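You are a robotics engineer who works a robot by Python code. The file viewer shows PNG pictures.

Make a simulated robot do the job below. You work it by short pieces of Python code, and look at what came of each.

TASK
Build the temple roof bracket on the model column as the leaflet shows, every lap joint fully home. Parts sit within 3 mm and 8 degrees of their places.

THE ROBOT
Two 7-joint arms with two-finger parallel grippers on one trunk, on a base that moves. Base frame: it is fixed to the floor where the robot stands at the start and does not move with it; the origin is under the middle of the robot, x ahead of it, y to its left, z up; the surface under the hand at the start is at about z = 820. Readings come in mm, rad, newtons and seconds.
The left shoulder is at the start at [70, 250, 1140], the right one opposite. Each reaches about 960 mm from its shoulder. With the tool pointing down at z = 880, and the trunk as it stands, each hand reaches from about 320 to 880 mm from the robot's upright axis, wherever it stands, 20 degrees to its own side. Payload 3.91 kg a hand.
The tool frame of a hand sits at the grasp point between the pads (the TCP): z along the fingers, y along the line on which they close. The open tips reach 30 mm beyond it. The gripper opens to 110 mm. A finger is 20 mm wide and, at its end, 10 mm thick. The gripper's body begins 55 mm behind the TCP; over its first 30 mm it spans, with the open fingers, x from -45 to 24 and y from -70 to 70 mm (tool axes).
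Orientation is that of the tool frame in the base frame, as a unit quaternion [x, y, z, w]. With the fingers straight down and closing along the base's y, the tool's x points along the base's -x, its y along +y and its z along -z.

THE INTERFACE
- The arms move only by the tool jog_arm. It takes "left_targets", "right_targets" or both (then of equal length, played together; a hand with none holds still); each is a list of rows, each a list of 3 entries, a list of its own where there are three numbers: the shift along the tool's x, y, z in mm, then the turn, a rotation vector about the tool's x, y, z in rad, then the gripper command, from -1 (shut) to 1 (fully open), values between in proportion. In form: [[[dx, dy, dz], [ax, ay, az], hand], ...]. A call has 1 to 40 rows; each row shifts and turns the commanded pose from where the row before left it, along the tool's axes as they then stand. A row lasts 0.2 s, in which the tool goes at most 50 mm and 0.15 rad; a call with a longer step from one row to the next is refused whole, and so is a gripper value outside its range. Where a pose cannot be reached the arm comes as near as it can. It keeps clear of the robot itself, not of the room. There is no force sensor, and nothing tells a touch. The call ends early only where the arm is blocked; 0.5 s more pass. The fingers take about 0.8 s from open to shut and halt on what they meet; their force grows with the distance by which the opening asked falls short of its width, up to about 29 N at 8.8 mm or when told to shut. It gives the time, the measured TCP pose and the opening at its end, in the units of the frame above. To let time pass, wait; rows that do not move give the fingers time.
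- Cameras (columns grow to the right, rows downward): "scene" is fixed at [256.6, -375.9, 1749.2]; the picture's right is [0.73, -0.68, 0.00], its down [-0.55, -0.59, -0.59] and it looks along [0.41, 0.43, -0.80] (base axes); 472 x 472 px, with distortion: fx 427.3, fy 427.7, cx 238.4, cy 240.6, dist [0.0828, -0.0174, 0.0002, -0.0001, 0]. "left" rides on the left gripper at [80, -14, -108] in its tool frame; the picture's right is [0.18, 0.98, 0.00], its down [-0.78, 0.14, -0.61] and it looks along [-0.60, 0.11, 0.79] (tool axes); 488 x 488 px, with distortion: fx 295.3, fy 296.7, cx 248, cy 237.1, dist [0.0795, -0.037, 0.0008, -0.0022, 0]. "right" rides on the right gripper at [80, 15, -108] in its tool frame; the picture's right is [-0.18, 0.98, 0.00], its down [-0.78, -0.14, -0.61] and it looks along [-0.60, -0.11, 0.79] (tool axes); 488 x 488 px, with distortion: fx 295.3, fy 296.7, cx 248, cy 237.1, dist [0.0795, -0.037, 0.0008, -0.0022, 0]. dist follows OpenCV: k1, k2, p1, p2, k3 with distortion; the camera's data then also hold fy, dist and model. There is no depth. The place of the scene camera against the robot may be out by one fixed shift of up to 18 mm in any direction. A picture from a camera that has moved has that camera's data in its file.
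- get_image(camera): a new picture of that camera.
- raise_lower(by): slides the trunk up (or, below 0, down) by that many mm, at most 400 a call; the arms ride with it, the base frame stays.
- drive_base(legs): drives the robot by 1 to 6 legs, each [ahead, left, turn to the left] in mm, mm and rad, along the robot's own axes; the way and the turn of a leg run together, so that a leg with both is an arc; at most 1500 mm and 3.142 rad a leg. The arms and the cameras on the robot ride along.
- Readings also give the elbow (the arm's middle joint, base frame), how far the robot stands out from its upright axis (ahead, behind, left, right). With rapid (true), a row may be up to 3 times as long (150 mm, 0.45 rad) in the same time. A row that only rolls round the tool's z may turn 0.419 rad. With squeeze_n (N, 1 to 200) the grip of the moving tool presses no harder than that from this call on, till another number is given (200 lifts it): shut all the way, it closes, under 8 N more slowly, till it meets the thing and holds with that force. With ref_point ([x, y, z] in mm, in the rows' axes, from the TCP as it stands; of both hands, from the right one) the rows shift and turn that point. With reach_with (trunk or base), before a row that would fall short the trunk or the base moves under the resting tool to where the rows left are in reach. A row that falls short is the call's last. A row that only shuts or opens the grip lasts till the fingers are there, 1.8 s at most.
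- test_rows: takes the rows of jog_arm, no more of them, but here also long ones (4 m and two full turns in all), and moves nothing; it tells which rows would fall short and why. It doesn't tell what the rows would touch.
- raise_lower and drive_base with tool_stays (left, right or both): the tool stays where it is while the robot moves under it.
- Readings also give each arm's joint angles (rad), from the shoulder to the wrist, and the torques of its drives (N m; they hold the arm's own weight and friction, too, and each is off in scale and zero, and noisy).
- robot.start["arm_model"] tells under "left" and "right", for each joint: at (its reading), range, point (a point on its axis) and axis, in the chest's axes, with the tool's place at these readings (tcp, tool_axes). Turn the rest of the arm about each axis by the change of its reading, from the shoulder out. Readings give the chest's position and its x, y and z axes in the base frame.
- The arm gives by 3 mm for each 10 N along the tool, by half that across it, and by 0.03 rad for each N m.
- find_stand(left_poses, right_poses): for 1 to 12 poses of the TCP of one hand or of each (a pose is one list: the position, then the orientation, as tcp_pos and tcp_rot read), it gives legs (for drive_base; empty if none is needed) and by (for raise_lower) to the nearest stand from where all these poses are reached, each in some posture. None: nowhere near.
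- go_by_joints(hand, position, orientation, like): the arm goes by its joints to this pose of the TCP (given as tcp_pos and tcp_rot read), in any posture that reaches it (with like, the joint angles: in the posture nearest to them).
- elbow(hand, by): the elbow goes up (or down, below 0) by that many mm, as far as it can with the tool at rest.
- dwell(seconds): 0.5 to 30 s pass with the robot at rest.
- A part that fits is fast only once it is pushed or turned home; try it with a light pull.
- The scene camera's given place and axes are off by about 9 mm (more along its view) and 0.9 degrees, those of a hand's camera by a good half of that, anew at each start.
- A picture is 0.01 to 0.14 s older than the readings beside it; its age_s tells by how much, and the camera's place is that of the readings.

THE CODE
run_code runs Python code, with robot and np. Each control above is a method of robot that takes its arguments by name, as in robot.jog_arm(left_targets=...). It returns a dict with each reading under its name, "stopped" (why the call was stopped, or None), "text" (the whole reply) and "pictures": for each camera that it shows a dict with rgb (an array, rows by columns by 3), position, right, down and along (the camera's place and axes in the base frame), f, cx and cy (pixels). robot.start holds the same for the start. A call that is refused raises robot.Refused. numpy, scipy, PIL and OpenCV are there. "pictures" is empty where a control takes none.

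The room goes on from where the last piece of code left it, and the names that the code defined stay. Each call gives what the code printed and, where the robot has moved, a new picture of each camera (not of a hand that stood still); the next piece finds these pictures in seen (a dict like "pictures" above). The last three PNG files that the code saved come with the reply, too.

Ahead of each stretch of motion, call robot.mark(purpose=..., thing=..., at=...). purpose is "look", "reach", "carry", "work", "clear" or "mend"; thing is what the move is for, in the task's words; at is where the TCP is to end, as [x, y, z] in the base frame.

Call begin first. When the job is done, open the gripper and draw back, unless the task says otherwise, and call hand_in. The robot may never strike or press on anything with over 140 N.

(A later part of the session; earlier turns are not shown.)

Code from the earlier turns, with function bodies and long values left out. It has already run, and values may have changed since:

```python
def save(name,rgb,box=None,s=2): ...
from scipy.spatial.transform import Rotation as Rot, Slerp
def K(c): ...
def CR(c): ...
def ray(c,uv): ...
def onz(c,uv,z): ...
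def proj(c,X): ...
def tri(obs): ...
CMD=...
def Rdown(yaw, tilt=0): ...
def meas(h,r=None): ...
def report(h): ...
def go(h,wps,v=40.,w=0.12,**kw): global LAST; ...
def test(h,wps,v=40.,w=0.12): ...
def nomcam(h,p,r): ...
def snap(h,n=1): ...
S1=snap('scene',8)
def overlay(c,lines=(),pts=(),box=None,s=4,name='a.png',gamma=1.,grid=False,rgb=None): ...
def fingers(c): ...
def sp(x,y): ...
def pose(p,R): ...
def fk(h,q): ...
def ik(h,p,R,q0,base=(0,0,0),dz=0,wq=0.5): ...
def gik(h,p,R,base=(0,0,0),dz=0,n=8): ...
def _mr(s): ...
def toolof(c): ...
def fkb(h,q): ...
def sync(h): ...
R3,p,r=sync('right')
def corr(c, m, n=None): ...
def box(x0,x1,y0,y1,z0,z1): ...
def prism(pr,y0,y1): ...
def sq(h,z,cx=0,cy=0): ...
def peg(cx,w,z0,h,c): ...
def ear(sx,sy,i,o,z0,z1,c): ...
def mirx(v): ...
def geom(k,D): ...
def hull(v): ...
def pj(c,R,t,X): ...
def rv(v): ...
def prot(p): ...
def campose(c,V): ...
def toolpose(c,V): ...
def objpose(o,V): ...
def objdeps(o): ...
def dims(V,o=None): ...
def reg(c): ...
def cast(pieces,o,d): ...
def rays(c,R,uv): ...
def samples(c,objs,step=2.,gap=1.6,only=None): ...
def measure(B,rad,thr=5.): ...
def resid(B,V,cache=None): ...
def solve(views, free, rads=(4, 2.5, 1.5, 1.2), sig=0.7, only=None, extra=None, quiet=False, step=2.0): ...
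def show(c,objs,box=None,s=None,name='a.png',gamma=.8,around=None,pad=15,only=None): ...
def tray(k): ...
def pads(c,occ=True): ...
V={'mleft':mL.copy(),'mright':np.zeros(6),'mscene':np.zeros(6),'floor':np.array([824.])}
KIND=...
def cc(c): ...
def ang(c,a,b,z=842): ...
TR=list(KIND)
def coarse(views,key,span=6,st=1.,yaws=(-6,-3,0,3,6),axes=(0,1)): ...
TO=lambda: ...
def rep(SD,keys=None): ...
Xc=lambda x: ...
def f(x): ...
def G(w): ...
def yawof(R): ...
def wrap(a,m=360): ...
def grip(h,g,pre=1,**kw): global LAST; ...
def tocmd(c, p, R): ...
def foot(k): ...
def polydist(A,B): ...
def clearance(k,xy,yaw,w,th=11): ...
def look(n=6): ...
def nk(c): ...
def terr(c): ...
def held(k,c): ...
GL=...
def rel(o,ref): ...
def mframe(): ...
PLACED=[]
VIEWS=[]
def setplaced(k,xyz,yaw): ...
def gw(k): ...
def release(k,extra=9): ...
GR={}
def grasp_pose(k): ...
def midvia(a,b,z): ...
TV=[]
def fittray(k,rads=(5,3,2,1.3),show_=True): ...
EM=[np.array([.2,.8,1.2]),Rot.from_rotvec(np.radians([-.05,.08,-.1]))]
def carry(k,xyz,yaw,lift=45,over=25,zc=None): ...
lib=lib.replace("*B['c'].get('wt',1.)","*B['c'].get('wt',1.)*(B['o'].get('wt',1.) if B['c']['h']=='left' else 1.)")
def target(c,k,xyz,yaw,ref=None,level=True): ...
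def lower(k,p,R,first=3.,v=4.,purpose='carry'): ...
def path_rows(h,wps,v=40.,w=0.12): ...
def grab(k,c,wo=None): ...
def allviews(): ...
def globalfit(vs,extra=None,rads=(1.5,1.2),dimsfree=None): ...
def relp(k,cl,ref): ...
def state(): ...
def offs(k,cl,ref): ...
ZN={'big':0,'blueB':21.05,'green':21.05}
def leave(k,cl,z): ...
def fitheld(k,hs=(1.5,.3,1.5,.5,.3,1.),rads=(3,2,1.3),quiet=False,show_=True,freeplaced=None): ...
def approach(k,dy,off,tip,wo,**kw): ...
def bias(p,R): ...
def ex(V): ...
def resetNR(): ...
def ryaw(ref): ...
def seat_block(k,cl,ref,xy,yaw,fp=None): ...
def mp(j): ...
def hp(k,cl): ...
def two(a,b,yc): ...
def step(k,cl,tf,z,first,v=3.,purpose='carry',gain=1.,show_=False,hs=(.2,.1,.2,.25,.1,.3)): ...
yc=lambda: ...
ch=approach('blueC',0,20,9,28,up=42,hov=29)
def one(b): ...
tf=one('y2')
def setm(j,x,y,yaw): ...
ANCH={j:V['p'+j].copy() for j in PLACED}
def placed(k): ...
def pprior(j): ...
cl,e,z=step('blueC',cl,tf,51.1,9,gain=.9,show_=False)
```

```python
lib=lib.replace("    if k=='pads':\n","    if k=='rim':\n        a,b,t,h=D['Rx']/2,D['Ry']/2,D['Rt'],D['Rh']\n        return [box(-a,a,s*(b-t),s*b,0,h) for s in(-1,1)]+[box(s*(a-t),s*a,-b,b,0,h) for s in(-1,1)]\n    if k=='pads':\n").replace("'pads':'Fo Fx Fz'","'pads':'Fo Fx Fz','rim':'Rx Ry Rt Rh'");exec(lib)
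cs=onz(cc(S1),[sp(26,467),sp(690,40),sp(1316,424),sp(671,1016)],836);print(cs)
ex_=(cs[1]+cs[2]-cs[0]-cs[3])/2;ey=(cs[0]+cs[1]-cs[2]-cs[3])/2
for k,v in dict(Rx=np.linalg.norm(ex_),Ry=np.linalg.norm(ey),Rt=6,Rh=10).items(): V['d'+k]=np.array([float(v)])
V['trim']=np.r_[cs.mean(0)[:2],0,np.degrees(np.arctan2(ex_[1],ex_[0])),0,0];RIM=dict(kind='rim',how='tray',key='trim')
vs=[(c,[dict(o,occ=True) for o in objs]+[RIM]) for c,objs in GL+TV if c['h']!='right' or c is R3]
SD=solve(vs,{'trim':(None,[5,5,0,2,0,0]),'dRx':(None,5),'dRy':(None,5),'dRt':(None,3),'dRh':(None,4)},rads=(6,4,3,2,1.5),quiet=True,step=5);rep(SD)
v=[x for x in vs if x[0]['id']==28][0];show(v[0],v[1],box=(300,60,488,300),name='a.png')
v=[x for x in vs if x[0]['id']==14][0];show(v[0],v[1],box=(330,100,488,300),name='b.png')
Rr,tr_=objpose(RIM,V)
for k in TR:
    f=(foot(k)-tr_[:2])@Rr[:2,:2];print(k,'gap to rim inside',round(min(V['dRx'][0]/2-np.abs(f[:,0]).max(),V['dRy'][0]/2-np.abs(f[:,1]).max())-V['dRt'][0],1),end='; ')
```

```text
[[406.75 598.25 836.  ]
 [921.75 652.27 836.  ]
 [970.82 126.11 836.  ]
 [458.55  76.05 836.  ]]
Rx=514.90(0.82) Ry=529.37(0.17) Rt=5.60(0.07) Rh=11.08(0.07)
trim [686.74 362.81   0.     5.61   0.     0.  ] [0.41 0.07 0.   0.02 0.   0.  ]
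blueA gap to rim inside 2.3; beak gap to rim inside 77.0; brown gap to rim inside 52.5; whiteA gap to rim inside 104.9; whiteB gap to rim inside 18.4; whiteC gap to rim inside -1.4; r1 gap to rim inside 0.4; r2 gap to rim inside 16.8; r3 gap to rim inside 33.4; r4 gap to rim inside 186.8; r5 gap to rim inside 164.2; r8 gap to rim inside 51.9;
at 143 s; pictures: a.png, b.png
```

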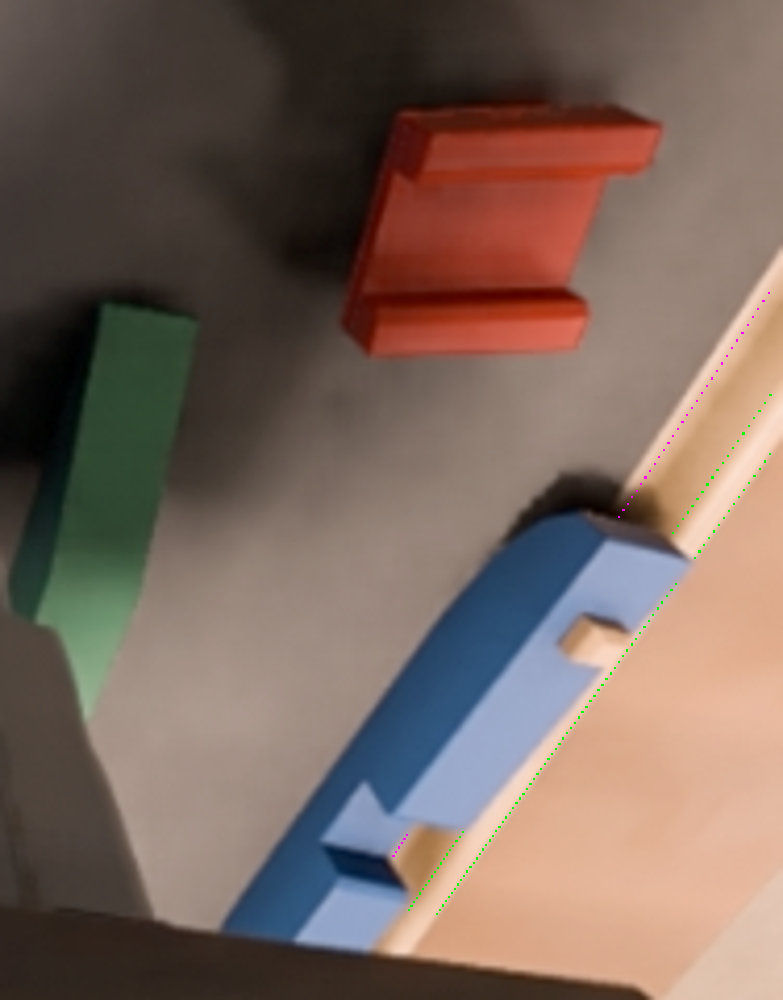

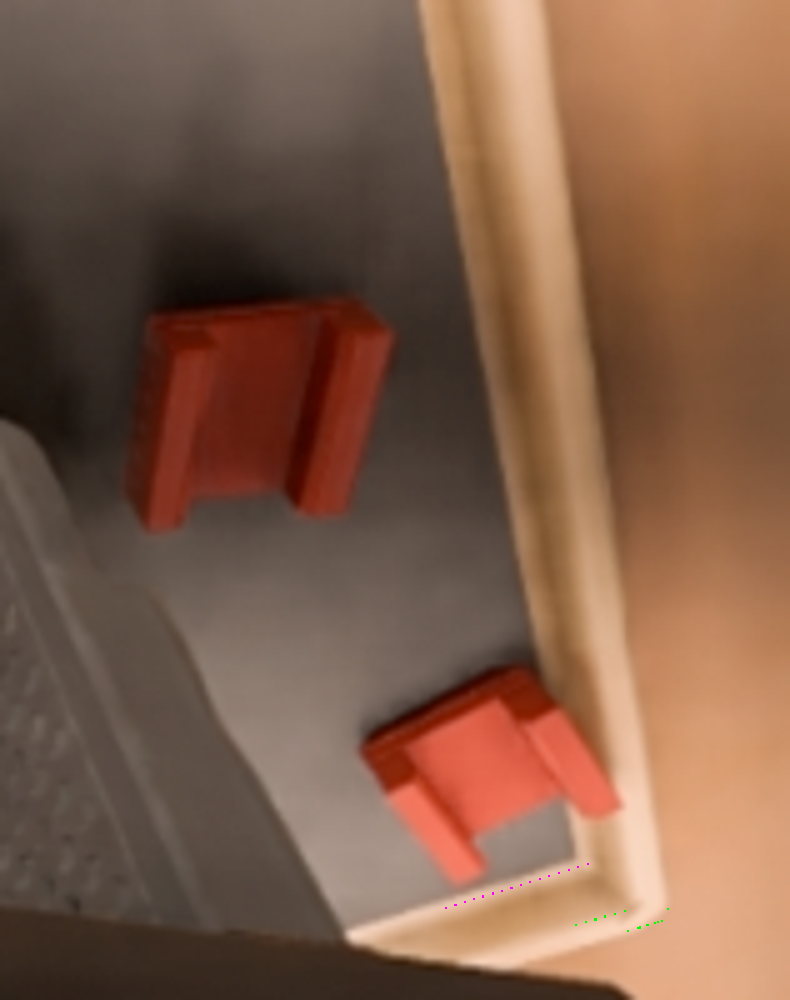

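```python
lib=lib.replace("return [box(-a,a,s*(b-t),s*b,0,h) for s in(-1,1)]+[box(s*(a-t),s*a,-b,b,0,h) for s in(-1,1)]","u=np.linspace(-1,1,9);return [box(a*u[i],a*u[i+1],s*(b-t),s*b,0,h) for s in(-1,1) for i in range(8)]+[box(s*(a-t),s*a,b*u[i],b*u[i+1],0,h) for s in(-1,1) for i in range(8)]");exec(lib)
vs=[(c,[dict(o,occ=True) for o in objs]+[RIM]) for c,objs in GL+TV if c['h']!='right' or c is R3]
SD=solve(vs,{'trim':(None,[5,5,0,2,0,0]),'dRx':(None,5),'dRy':(None,5),'dRt':(None,3),'dRh':(None,4)},rads=(5,3,2,1.5),quiet=True,step=5);rep(SD)
for i,nm,bx in((36,'a.png',(40,0,300,270)),(14,'b.png',(330,100,488,300)),(8,'c.png',(90,120,330,200))):
    v=[x for x in vs if x[0]['id']==i][0];show(v[0],v[1],box=bx,name=nm)
Rr,tr_=objpose(RIM,V)
def rimgap(F):
    f=(F-tr_[:2])@Rr[:2,:2];return round(min(V['dRx'][0]/2-np.abs(f[:,0]).max(),V['dRy'][0]/2-np.abs(f[:,1]).max())-V['dRt'][0],1)
def frim(xy,yaw,w): return [rimgap(np.array([[-10,s*w/2],[10,s*w/2],[10,s*(w/2+10)],[-10,s*(w/2+10)]])@rv([0,0,np.radians(yaw)])[:2,:2].T+xy) for s in(-1,1)]
for k in TR: print(k,rimgap(foot(k)),end='; ')
for k in('r1','r2','r3'):
    for dy in(0,90): print(k,dy,frim(V['t'+k][:2],V['t'+k][3]+dy,34))
```

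```text
Rx=513.06(0.22) Ry=528.93(0.13) Rt=5.20(0.04) Rh=11.06(0.07)
trim [685.91 363.01   0.     5.64   0.     0.  ] [0.09 0.05 0.   0.01 0.   0.  ]
blueA 2.7; beak 77.5; brown 52.8; whiteA 105.2; whiteB 18.4; whiteC -2.7; r1 0.9; r2 17.1; r3 33.8; r4 187.3; r5 162.9; r8 51.8; r1 0 [np.float64(27.6), np.float64(-12.0)]
r1 90 [np.float64(0.6), np.float64(10.7)]
r2 0 [np.float64(45.9), np.float64(5.5)]
r2 90 [np.float64(31.7), np.float64(14.4)]
r3 0 [np.float64(34.2), np.float64(42.3)]
r3 90 [np.float64(20.6), np.float64(63.9)]
at 143 s; pictures: a.png, b.png, c.png
```

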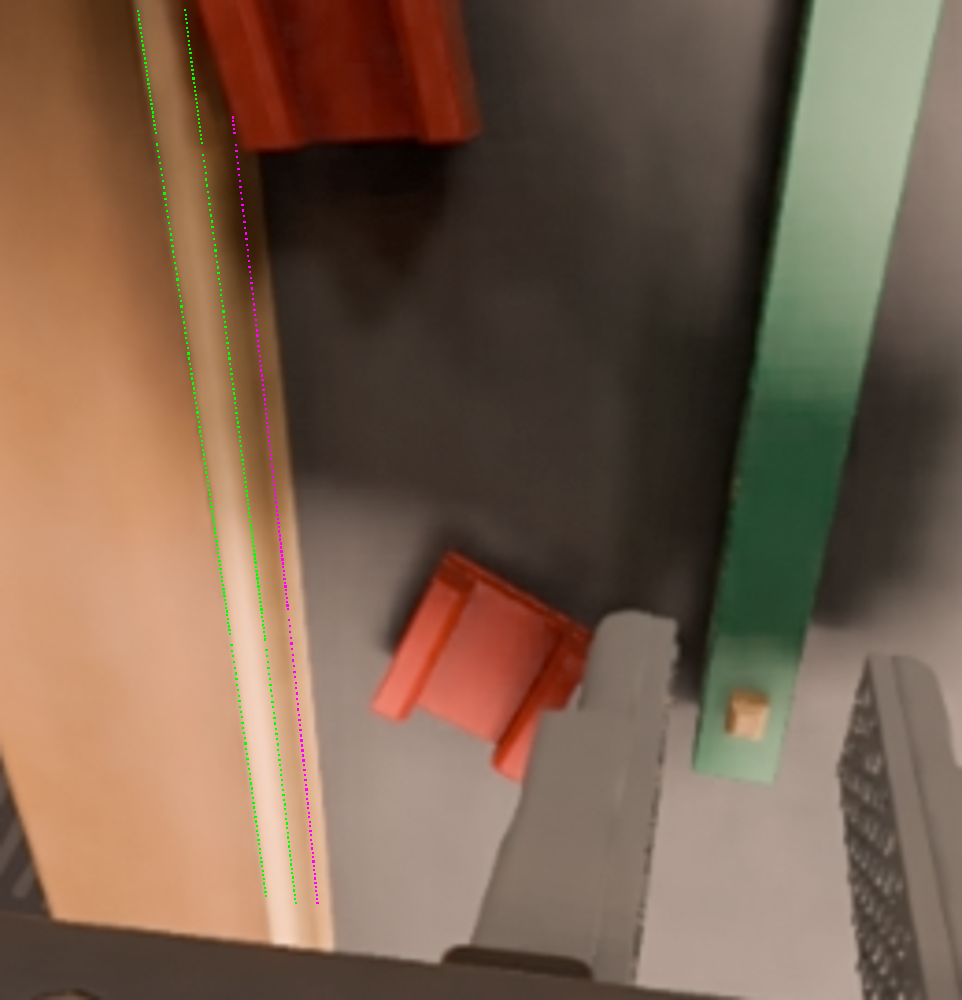

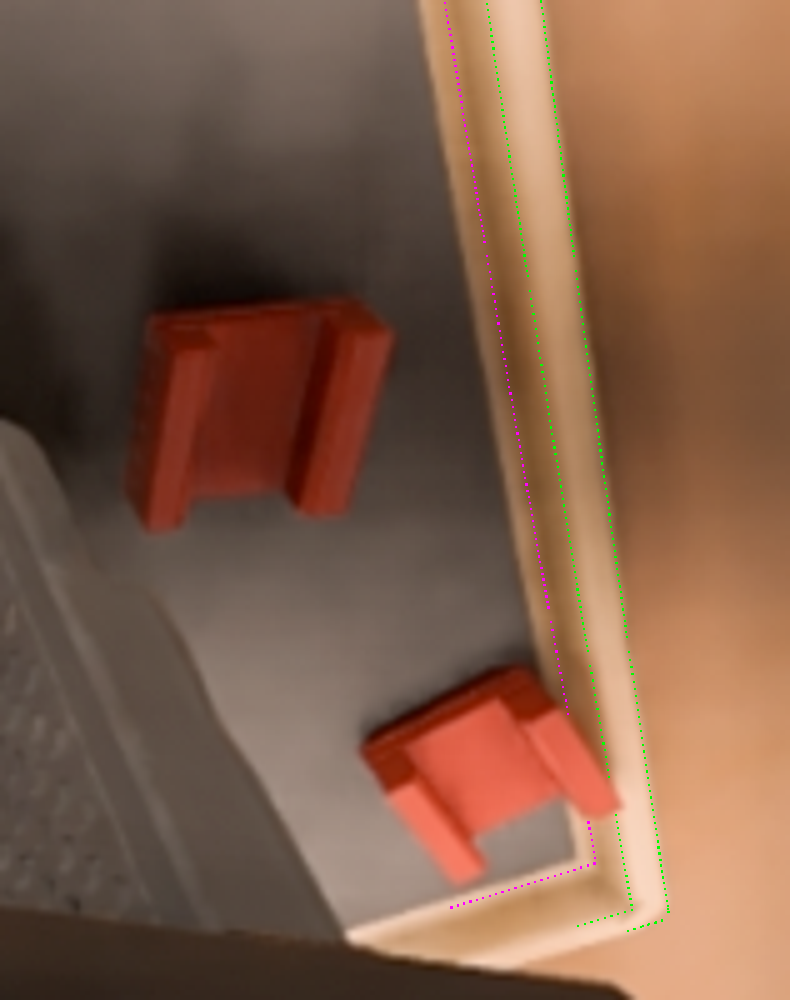

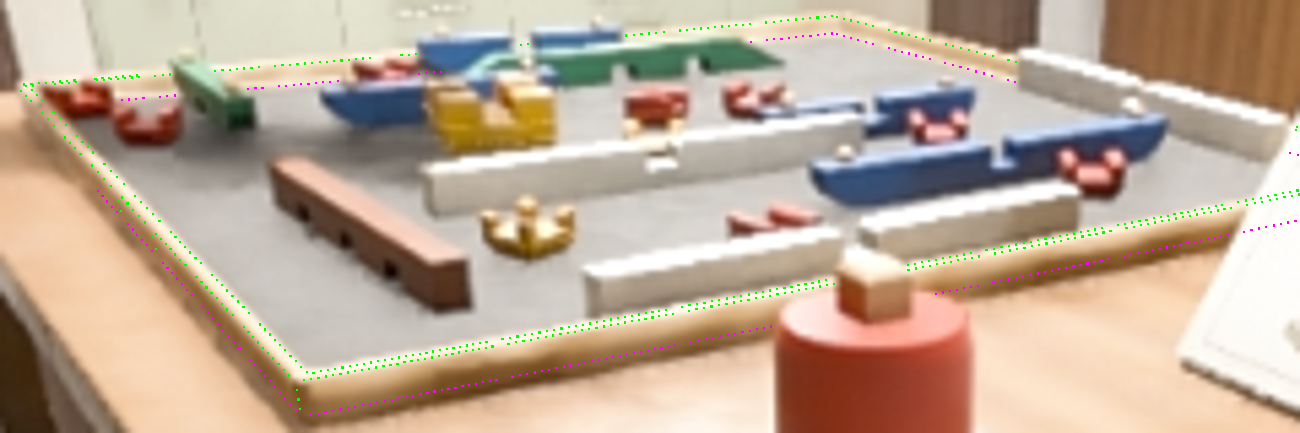

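```python
leave('blueC',cl,51.05);release('blueC',10)
ch=approach('blueA',0,20,13,28,up=40,hov=26)
```

```text
left t 143.3 pos [ 604.1 -138.   988.7] err [ 1.7   0.14 -1.12] roterr(deg) [ 0.13 -0.03 -0.02] w 24.1 stopped None
finger clearance [(np.float64(34.2), 'beak'), (np.float64(73.0), 'beak')] yaw 0.2
left t 148.7 pos [701.3 606.4 892.2] err [-1.16 -0.87 -3.32] roterr(deg) [-0.    0.16  0.04] w 28.0 stopped None
left 94  tblueA:369/393,0.30 tbeak:275/291,0.14
true [700.77 607.53 895.35] true-cmd [-1.7   0.26 -0.17] [-0.03  0.14  0.01]
blueA [682.01 607.71   0.05] moved [ 0.05  0.2  -0.12]
at 149 s; pictures: scene, left, a.png
```

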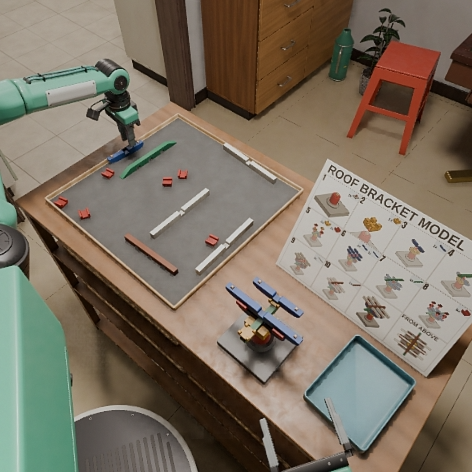

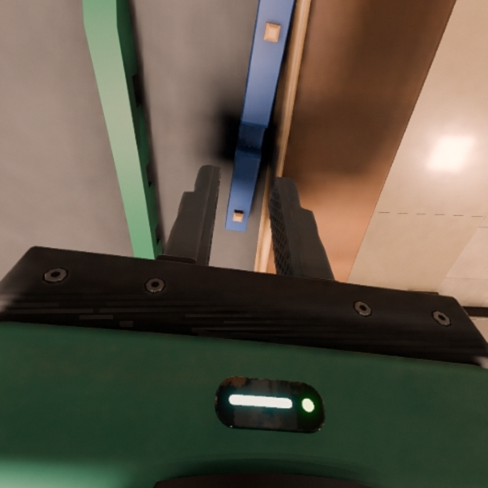

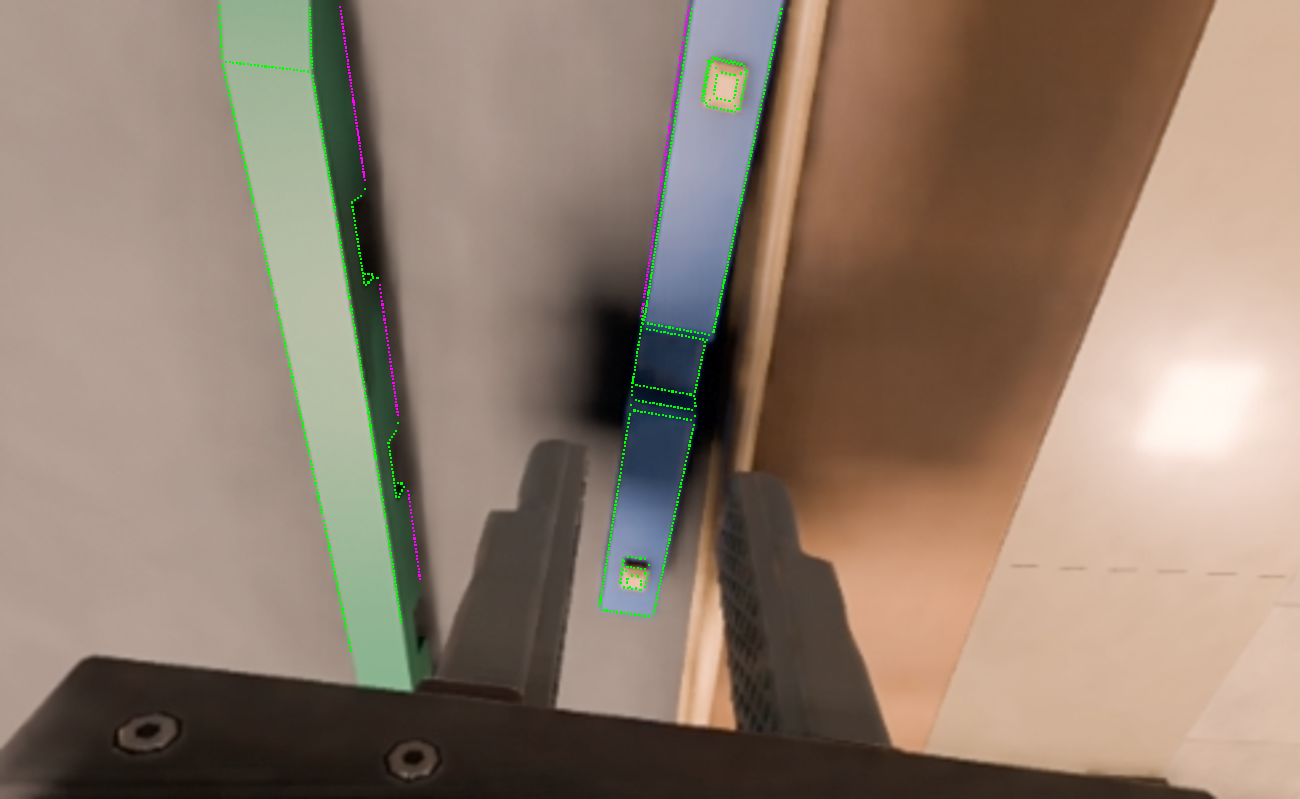

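```python
c2=grab('blueA',ch)
carry('blueA',[-48.7,-.3,65],-90,over=32)
cl,cr,d,a=fitheld('blueA',hs=(.7,.3,.6,.6,.3,.9),rads=(4,3,2,1.3));state()
```

```text
left t 149.8 pos [703.2 607.4 868. ] err [-0.51 -0.07 -1.9 ] roterr(deg) [-0.03  0.25  0.07] w 28.0 stopped None
true [703.24 607.56 870.32] true-cmd [-0.47  0.09  0.42] [-0.18  0.25  0.06]
edges found 0.92
left t 150.4 pos [703.3 609.1 868.9] err [-0.41  1.63 -1.  ] roterr(deg) [-0.03  0.25  0.19] w 12.9 stopped None
expected in hand [-21.14   0.2  -43.64  -0.1    0.    -0.11]
left t 156.1 pos [ 507.4 -144.8 1007.8] err [ 0.84 -0.12 -1.31] roterr(deg) [0.24 0.09 0.59] w 12.9 stopped None
joints [1.553, 0.511, -1.41, 2.018, 1.623, -1.721, 0.466]
left 96  hblueA:427/492,0.32 col:384/415,0.52 pbig:161/220,0.37 pblueB:76/95,0.21 pgreen:100/108,0.21 py2:96/105,0.31 py1:86/103,0.39 pr7:16/16,0.31 pr6:142/183,0.49 pblueL:376/376,0.23 pblueC:443/448,0.27
right 97  hblueA:128/139,0.46 col:341/350,0.27 pbig:96/103,0.38 pblueB:60/69,0.42 pgreen:62/66,0.36 py1:93/99,0.31 pr7:58/66,0.49 pr6:9/15,0.64 pblueL:137/141,0.33 pblueC:113/116,0.37
in hand [-20.67   0.01 -43.77   0.05   0.14   0.02] | on model [-48.18   0.05  65.27] [  0.47   0.2  -89.37]
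true [ 507.76 -143.81 1009.4 ] true-cmd [1.2  0.87 0.29] [ 0.25 -0.    0.54]
   big [0. 0. 0.] -0.45 [0.03 0.03]
   blueB [-0.07 -0.55 21.07] -90.25 [-0.  0.]
   green [-0.12 -0.18 21.  ] -0.08 [ 0.   -0.04]
   y2 [47.77 -0.27 41.  ] 0.18 [-0.03 -0.02]
   y1 [-48.43   0.03  41.12] -0.5 [-0.02  0.02]
   r7 [ -0.53 -49.11  41.02] -89.76 [-0.   -0.01]
   r6 [-0.   47.66 41.04] -90.35 [-0.02  0.02]
   blueL [-0.35  0.4  51.04] -90.41 [-0.04 -0.02]
   blueC [48.04  0.15 51.09] -90.16 [ 0.06 -0.15]
at 156 s; pictures: scene, left, a.png, b.png
```

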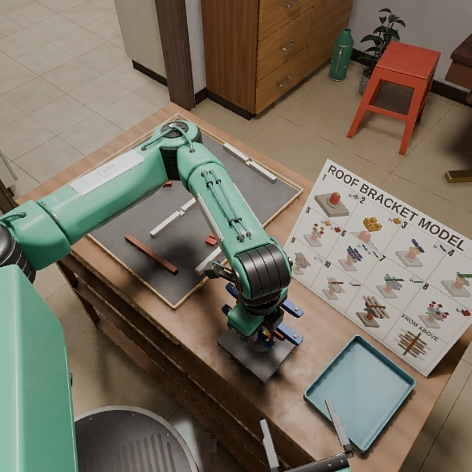

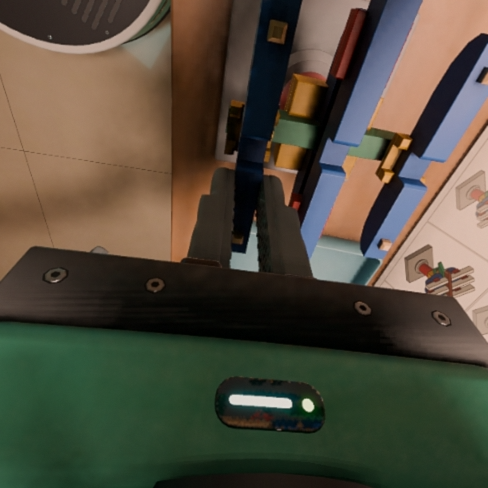

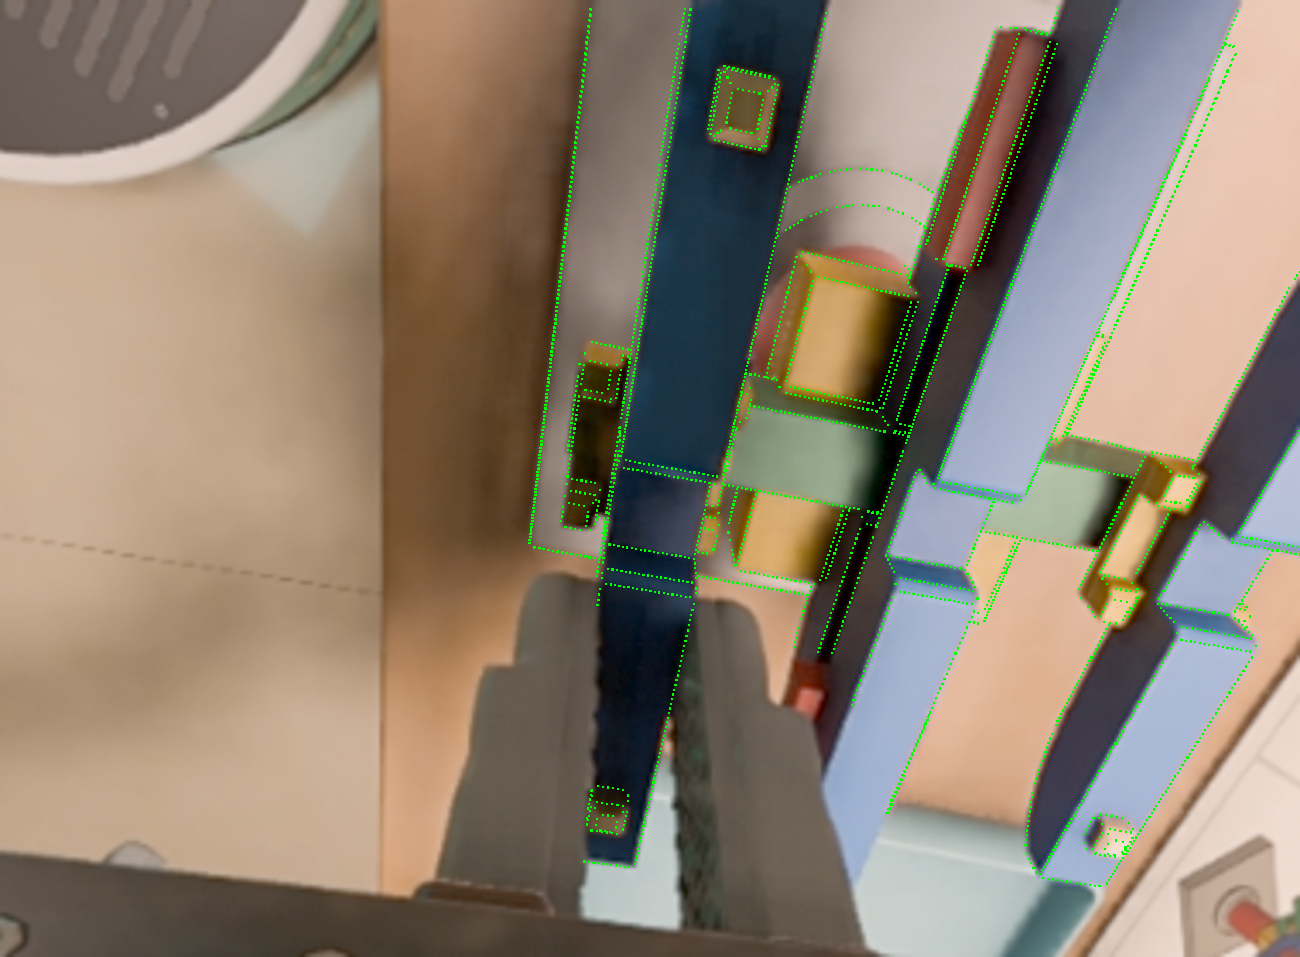

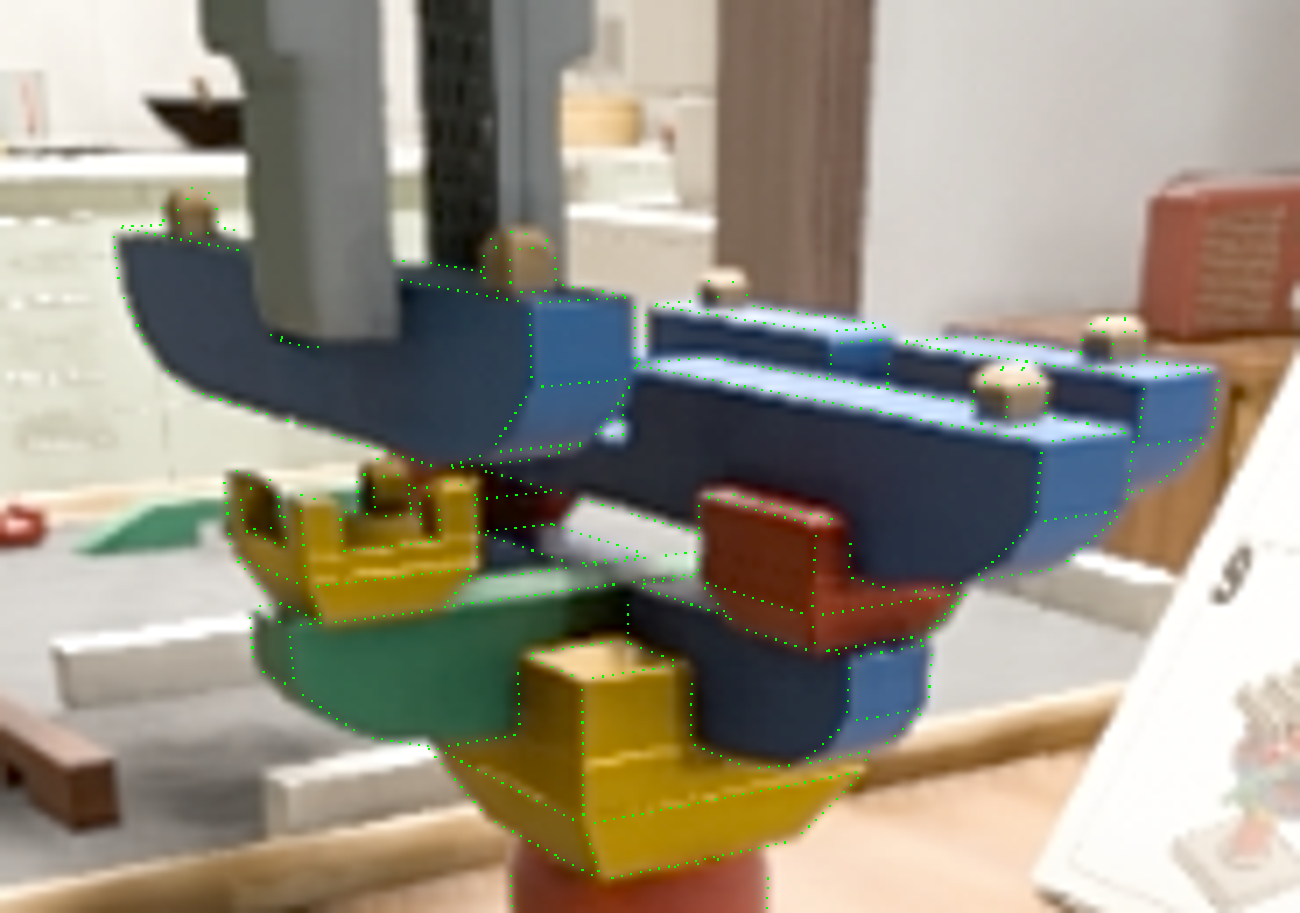

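```python
def shift(k,cl,tf,z,first,v=3.,purpose='carry',gain=.7,show_=False,hs=(.2,.1,.2,.25,.1,.3)):
    xy,yaw=tf();d,y,t=hp(k,cl);Rm,tm=mframe()
    p=CMD['left'][0]+Rm@np.r_[gain*(xy-d[:2]),z-d[2]];R=CMD['left'][1]
    if abs(wrap(yaw-y))>.3:
        Ro,to=objpose(held(k,cl),V);Rt,pt=toolpose(cl,V);Z=Rot.from_euler('z',.7*wrap(yaw-y),degrees=True);R=Z*R;p=p+Z.apply(pt-to)-(pt-to)
    lower(k,p,R,first=first,v=v,purpose=purpose)
    cl,cr,_,_=fitheld(k,hs=hs,quiet=True,show_=show_);xy,yaw=tf();d,y,t=hp(k,cl)
    print('>>',k,'off',d[:2]-xy,'yaw off',round(wrap(y-yaw),2),'z',round(d[2],2),'pitch',round(t,2));return cl,d[:2]-xy,d[2]
tf=one('y1')
cl,e,z=step('blueA',cl,tf,58.8,3,gain=.9)
assert np.abs(e).max()<1.2
cl,e,z=shift('blueA',cl,tf,51.2,.6,show_=True);state()
```

```text
left t 157.2 pos [ 507.3 -144.8 1002.1] err [ 1.44 -0.26 -0.69] roterr(deg) [ 0.12 -0.08  0.36] w 12.9 stopped None
in hand [-20.66   0.01 -43.75   0.04   0.14   0.02] | on model [-48.78  -0.95  58.87] [ -0.04  -0.16 -90.2 ]
true [ 507.   -144.45 1003.18] true-cmd [1.14 0.09 0.39] [ 0.12 -0.02  0.38]
>> blueA off [ 0.01 -0.83] yaw off -0.1 z 58.87 pitch 0.13
left t 158.6 pos [ 507.1 -144.1  994.6] err [ 1.31 -0.14 -0.53] roterr(deg) [0.03 0.   0.36] w 12.9 stopped None
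in hand [-20.64   0.02 -43.76   0.03   0.15  -0.03] | on model [-49.03   0.15  51.3 ] [ -0.06  -0.2  -90.26]
true [ 506.6  -143.39  995.62] true-cmd [0.81 0.57 0.49] [ 0.14 -0.02  0.32]
>> blueA off [-0.03  0.12] yaw off -0.16 z 51.3 pitch 0.17
   big [0. 0. 0.] -0.45 [0.01 0.03]
   blueB [-0.12 -0.59 21.05] -90.24 [0. 0.]
   green [-0.29 -0.23 20.95] -0.18 [-0.   -0.07]
   y2 [47.62 -0.36 41.  ] 0.09 [-0.01 -0.03]
   y1 [-48.73   0.19  40.98] -0.47 [-0.02 -0.01]
   r7 [ -0.51 -49.12  41.05] -89.75 [-0. -0.]
   r6 [-0.03 47.55 41.03] -90.5 [-0.    0.08]
   blueL [-0.37  0.32 51.04] -90.38 [-0.06  0.02]
   blueC [47.91 -0.03 51.01] -90.33 [ 0.07 -0.14]
at 159 s; pictures: scene, left, a.png, b.png
```

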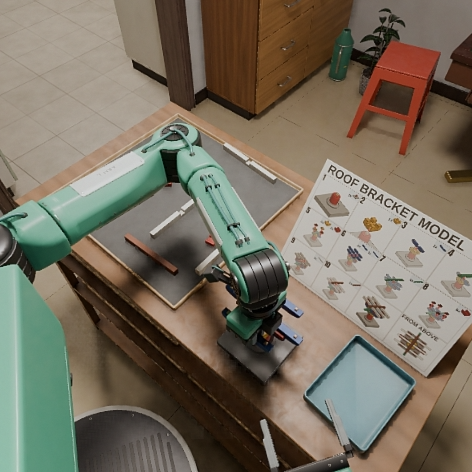

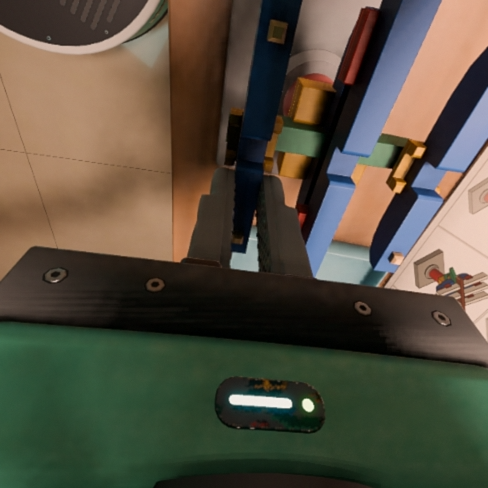

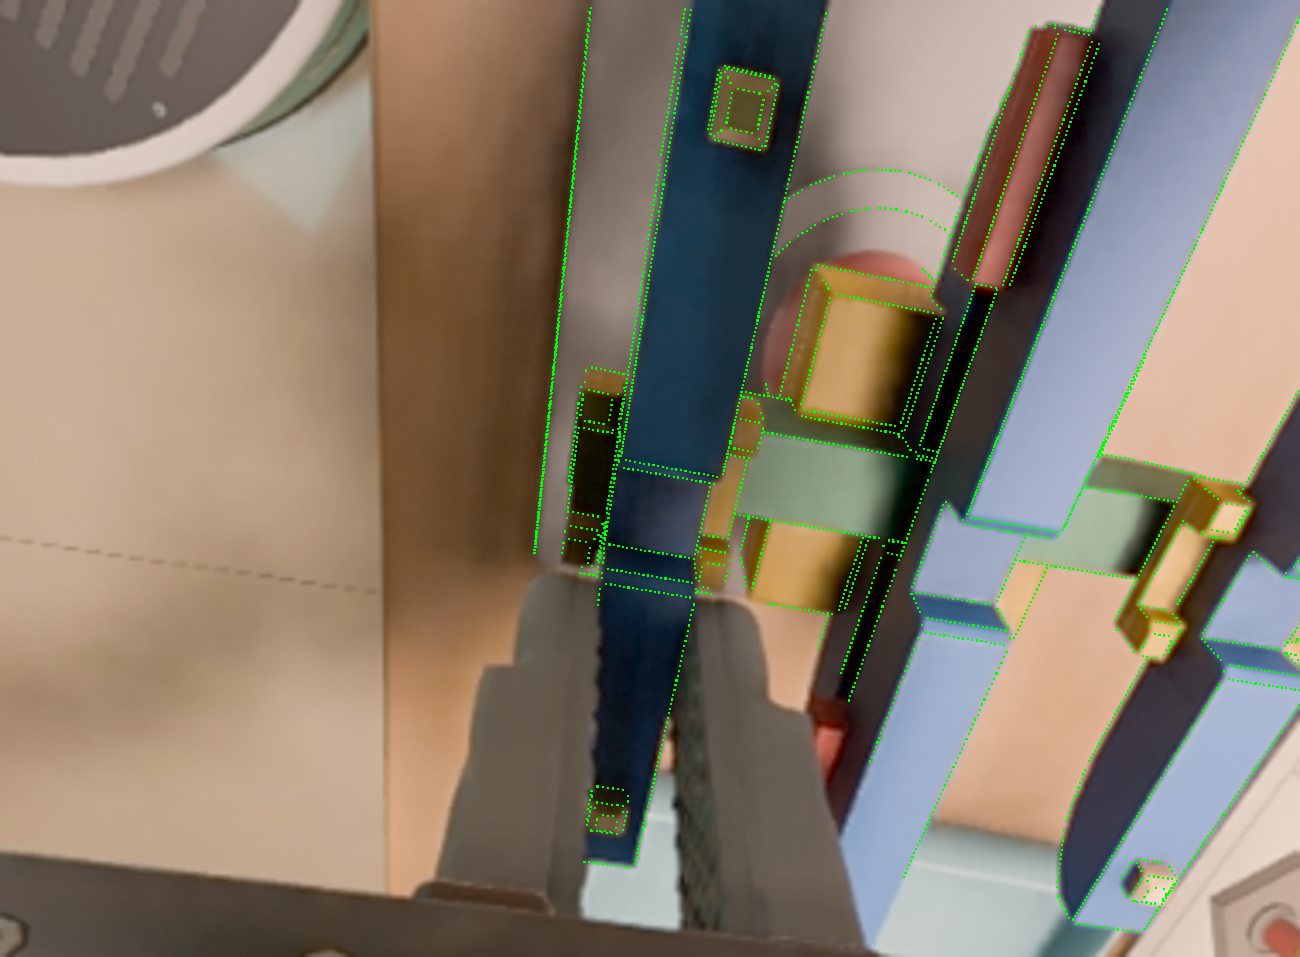

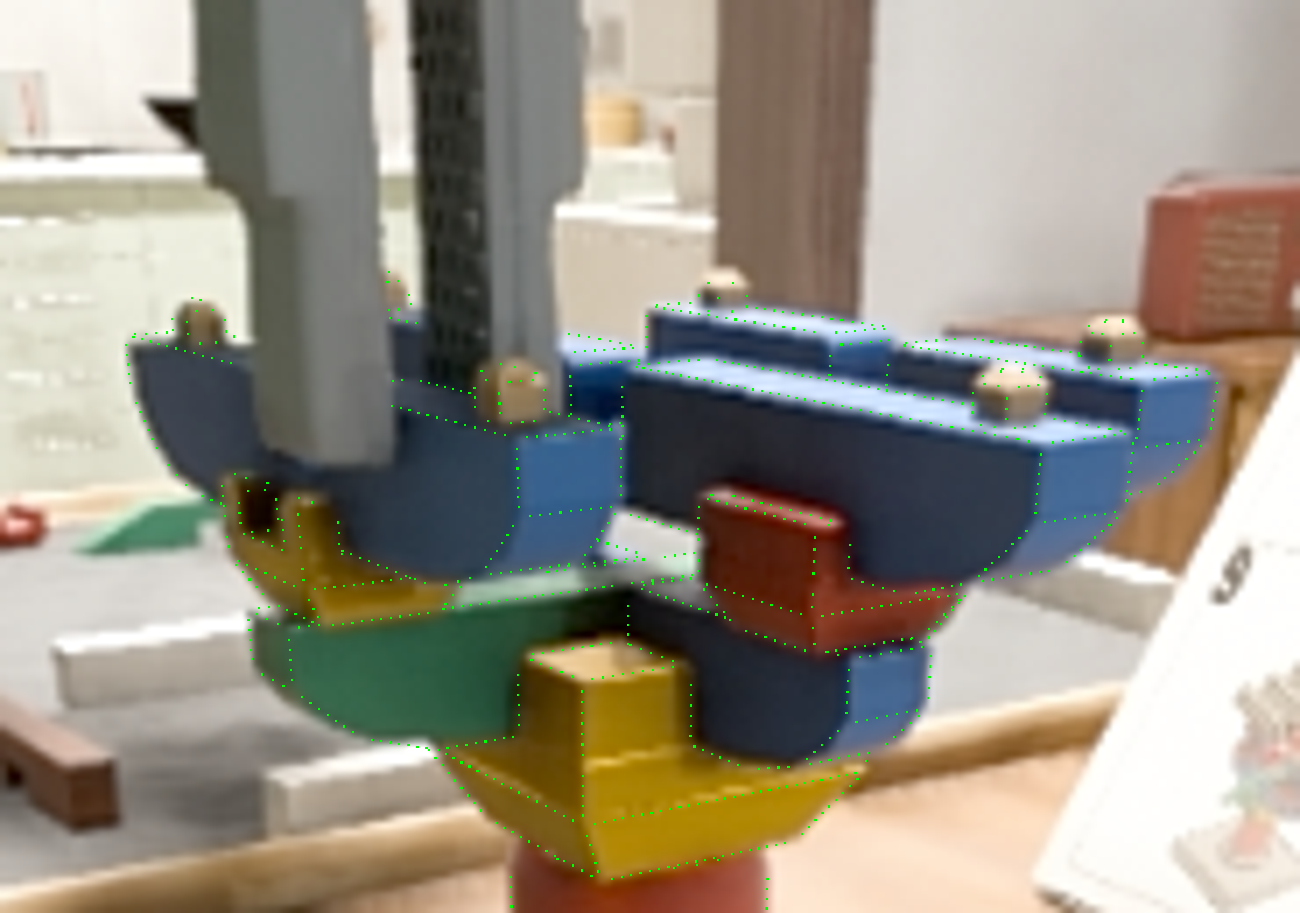

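```python
leave('blueA',cl,51.05);release('blueA',10)
ch=approach('beak',0,23,9,28,up=38,hov=27)
```

```text
left t 159.2 pos [ 507.2 -144.5  994.7] err [ 1.41 -0.54 -0.43] roterr(deg) [0.19 0.01 0.36] w 23.7 stopped None
finger clearance [(np.float64(86.7), 'r5'), (np.float64(124.7), 'r4')] yaw 5.3
left t 164.6 pos [743.1 544.3 890.1] err [-1.13  0.68 -2.42] roterr(deg) [-0.23  0.04  0.17] w 28.0 stopped None
left 102  tbeak:292/306,0.34 tr4:44/44,0.49 tr5:101/101,0.29
true [742.63 543.69 892.33] true-cmd [-1.59  0.07 -0.2 ] [ 0.04 -0.04  0.21]
beak [720.98 542.37   5.37] moved [0.15 0.58 0.05]
at 165 s; pictures: scene, left, a.png
```

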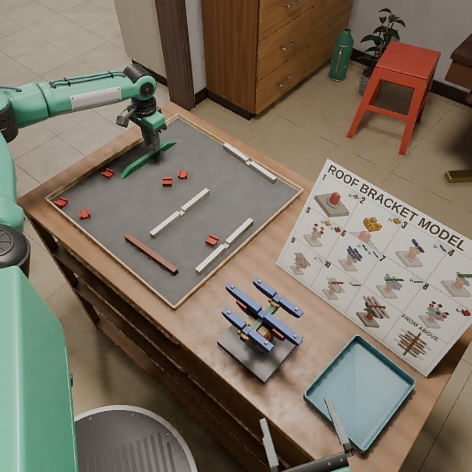

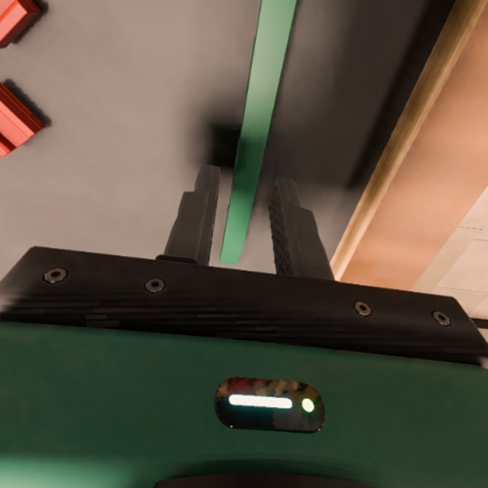

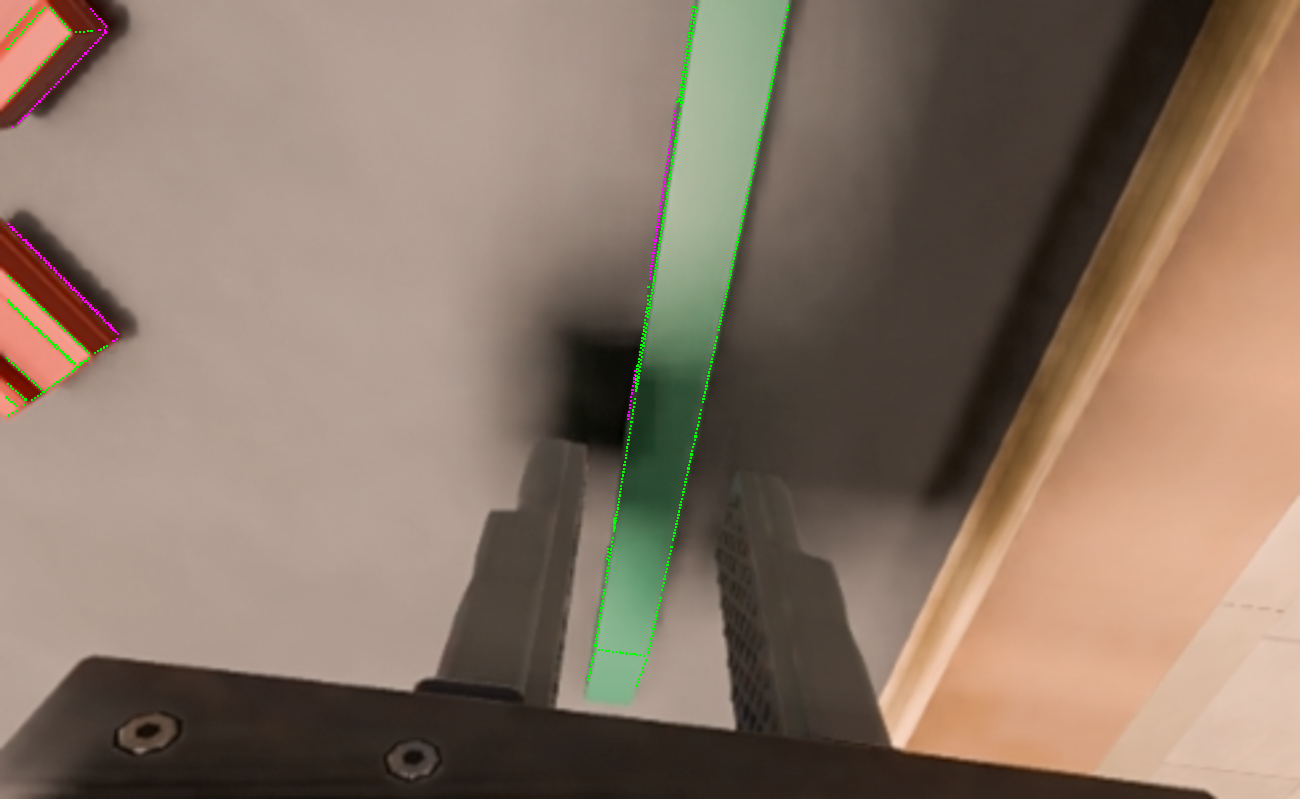

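```python
c2=grab('beak',ch)
carry('beak',[-.7,0,77.5],0,over=27)
cl,cr,d,a=fitheld('beak',hs=(1.2,.3,.6,.6,.3,.9),rads=(4,3,2,1.3));state()
show(cr,VIEWS[-1][1][1],name='b.png',box=(120,60,370,190),gamma=.7)
```

```text
left t 166.0 pos [743.8 545.3 865.1] err [-1.67  0.85 -0.82] roterr(deg) [-0.19 -0.05  0.23] w 28.0 stopped None
true [743.88 545.57 866.77] true-cmd [-1.59  1.12  0.85] [-0.09 -0.17  0.24]
edges found 0.95
left t 166.6 pos [744.3 545.1 865.4] err [-1.17  0.65 -0.52] roterr(deg) [-0.19  0.07  0.35] w 13.0 stopped None
expected in hand [-23.18   0.2  -40.    -0.1    0.     0.12]
left t 171.8 pos [ 575.8 -116.6 1018. ] err [ 0.44 -0.23 -0.05] roterr(deg) [0.06 0.01 0.23] w 13.0 stopped None
joints [1.574, 0.614, -1.389, 1.918, 1.632, -1.744, 1.833]
left 104  hbeak:290/302,0.39 col:286/292,0.35 pbig:133/188,0.22 pblueB:52/67,0.26 pgreen:70/77,0.73 py1:28/28,0.61 pr7:108/143,0.23 pr6:92/126,0.19 pblueL:540/595,0.31 pblueC:171/171,0.29 pblueA:282/285,0.34
right 105  hbeak:239/246,0.38 col:332/349,0.33 pbig:92/103,0.48 pblueB:54/60,0.49 pgreen:53/58,0.51 py1:50/58,0.40 pr7:50/65,0.48 pblueL:166/178,0.32 pblueC:106/111,0.37 pblueA:133/144,0.42
in hand [-23.09   0.1  -39.76   0.04  -0.13   0.03] | on model [-0.32 -0.85 78.28] [-0.03 -0.11  0.37]
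true [ 576.11 -116.86 1018.61] true-cmd [ 0.75 -0.49  0.55] [ 0.05 -0.01  0.28]
   big [0. 0. 0.] -0.43 [0.   0.01]
   blueB [-0.05 -0.54 21.03] -90.22 [-0.01 -0.  ]
   green [-0.05  0.11 21.03] -0.43 [-0.06  0.01]
   y2 [47.85 -0.35 41.03] 0.2 [0. 0.]
   y1 [-48.6    0.29  41.02] -0.4 [-0.02 -0.02]
   r7 [ -0.19 -48.87  40.97] -89.92 [-0.01 -0.03]
   r6 [-0.05 47.63 40.98] -90.33 [-0.   -0.05]
   blueL [-0.32  0.46 51.02] -90.17 [-0.11 -0.04]
   blueC [48.03  0.02 51.07] -90.22 [ 0.02 -0.03]
   blueA [-48.57   0.29  51.21] -90.07 [-0.02  0.03]
at 172 s; pictures: scene, left, a.png, b.png
```

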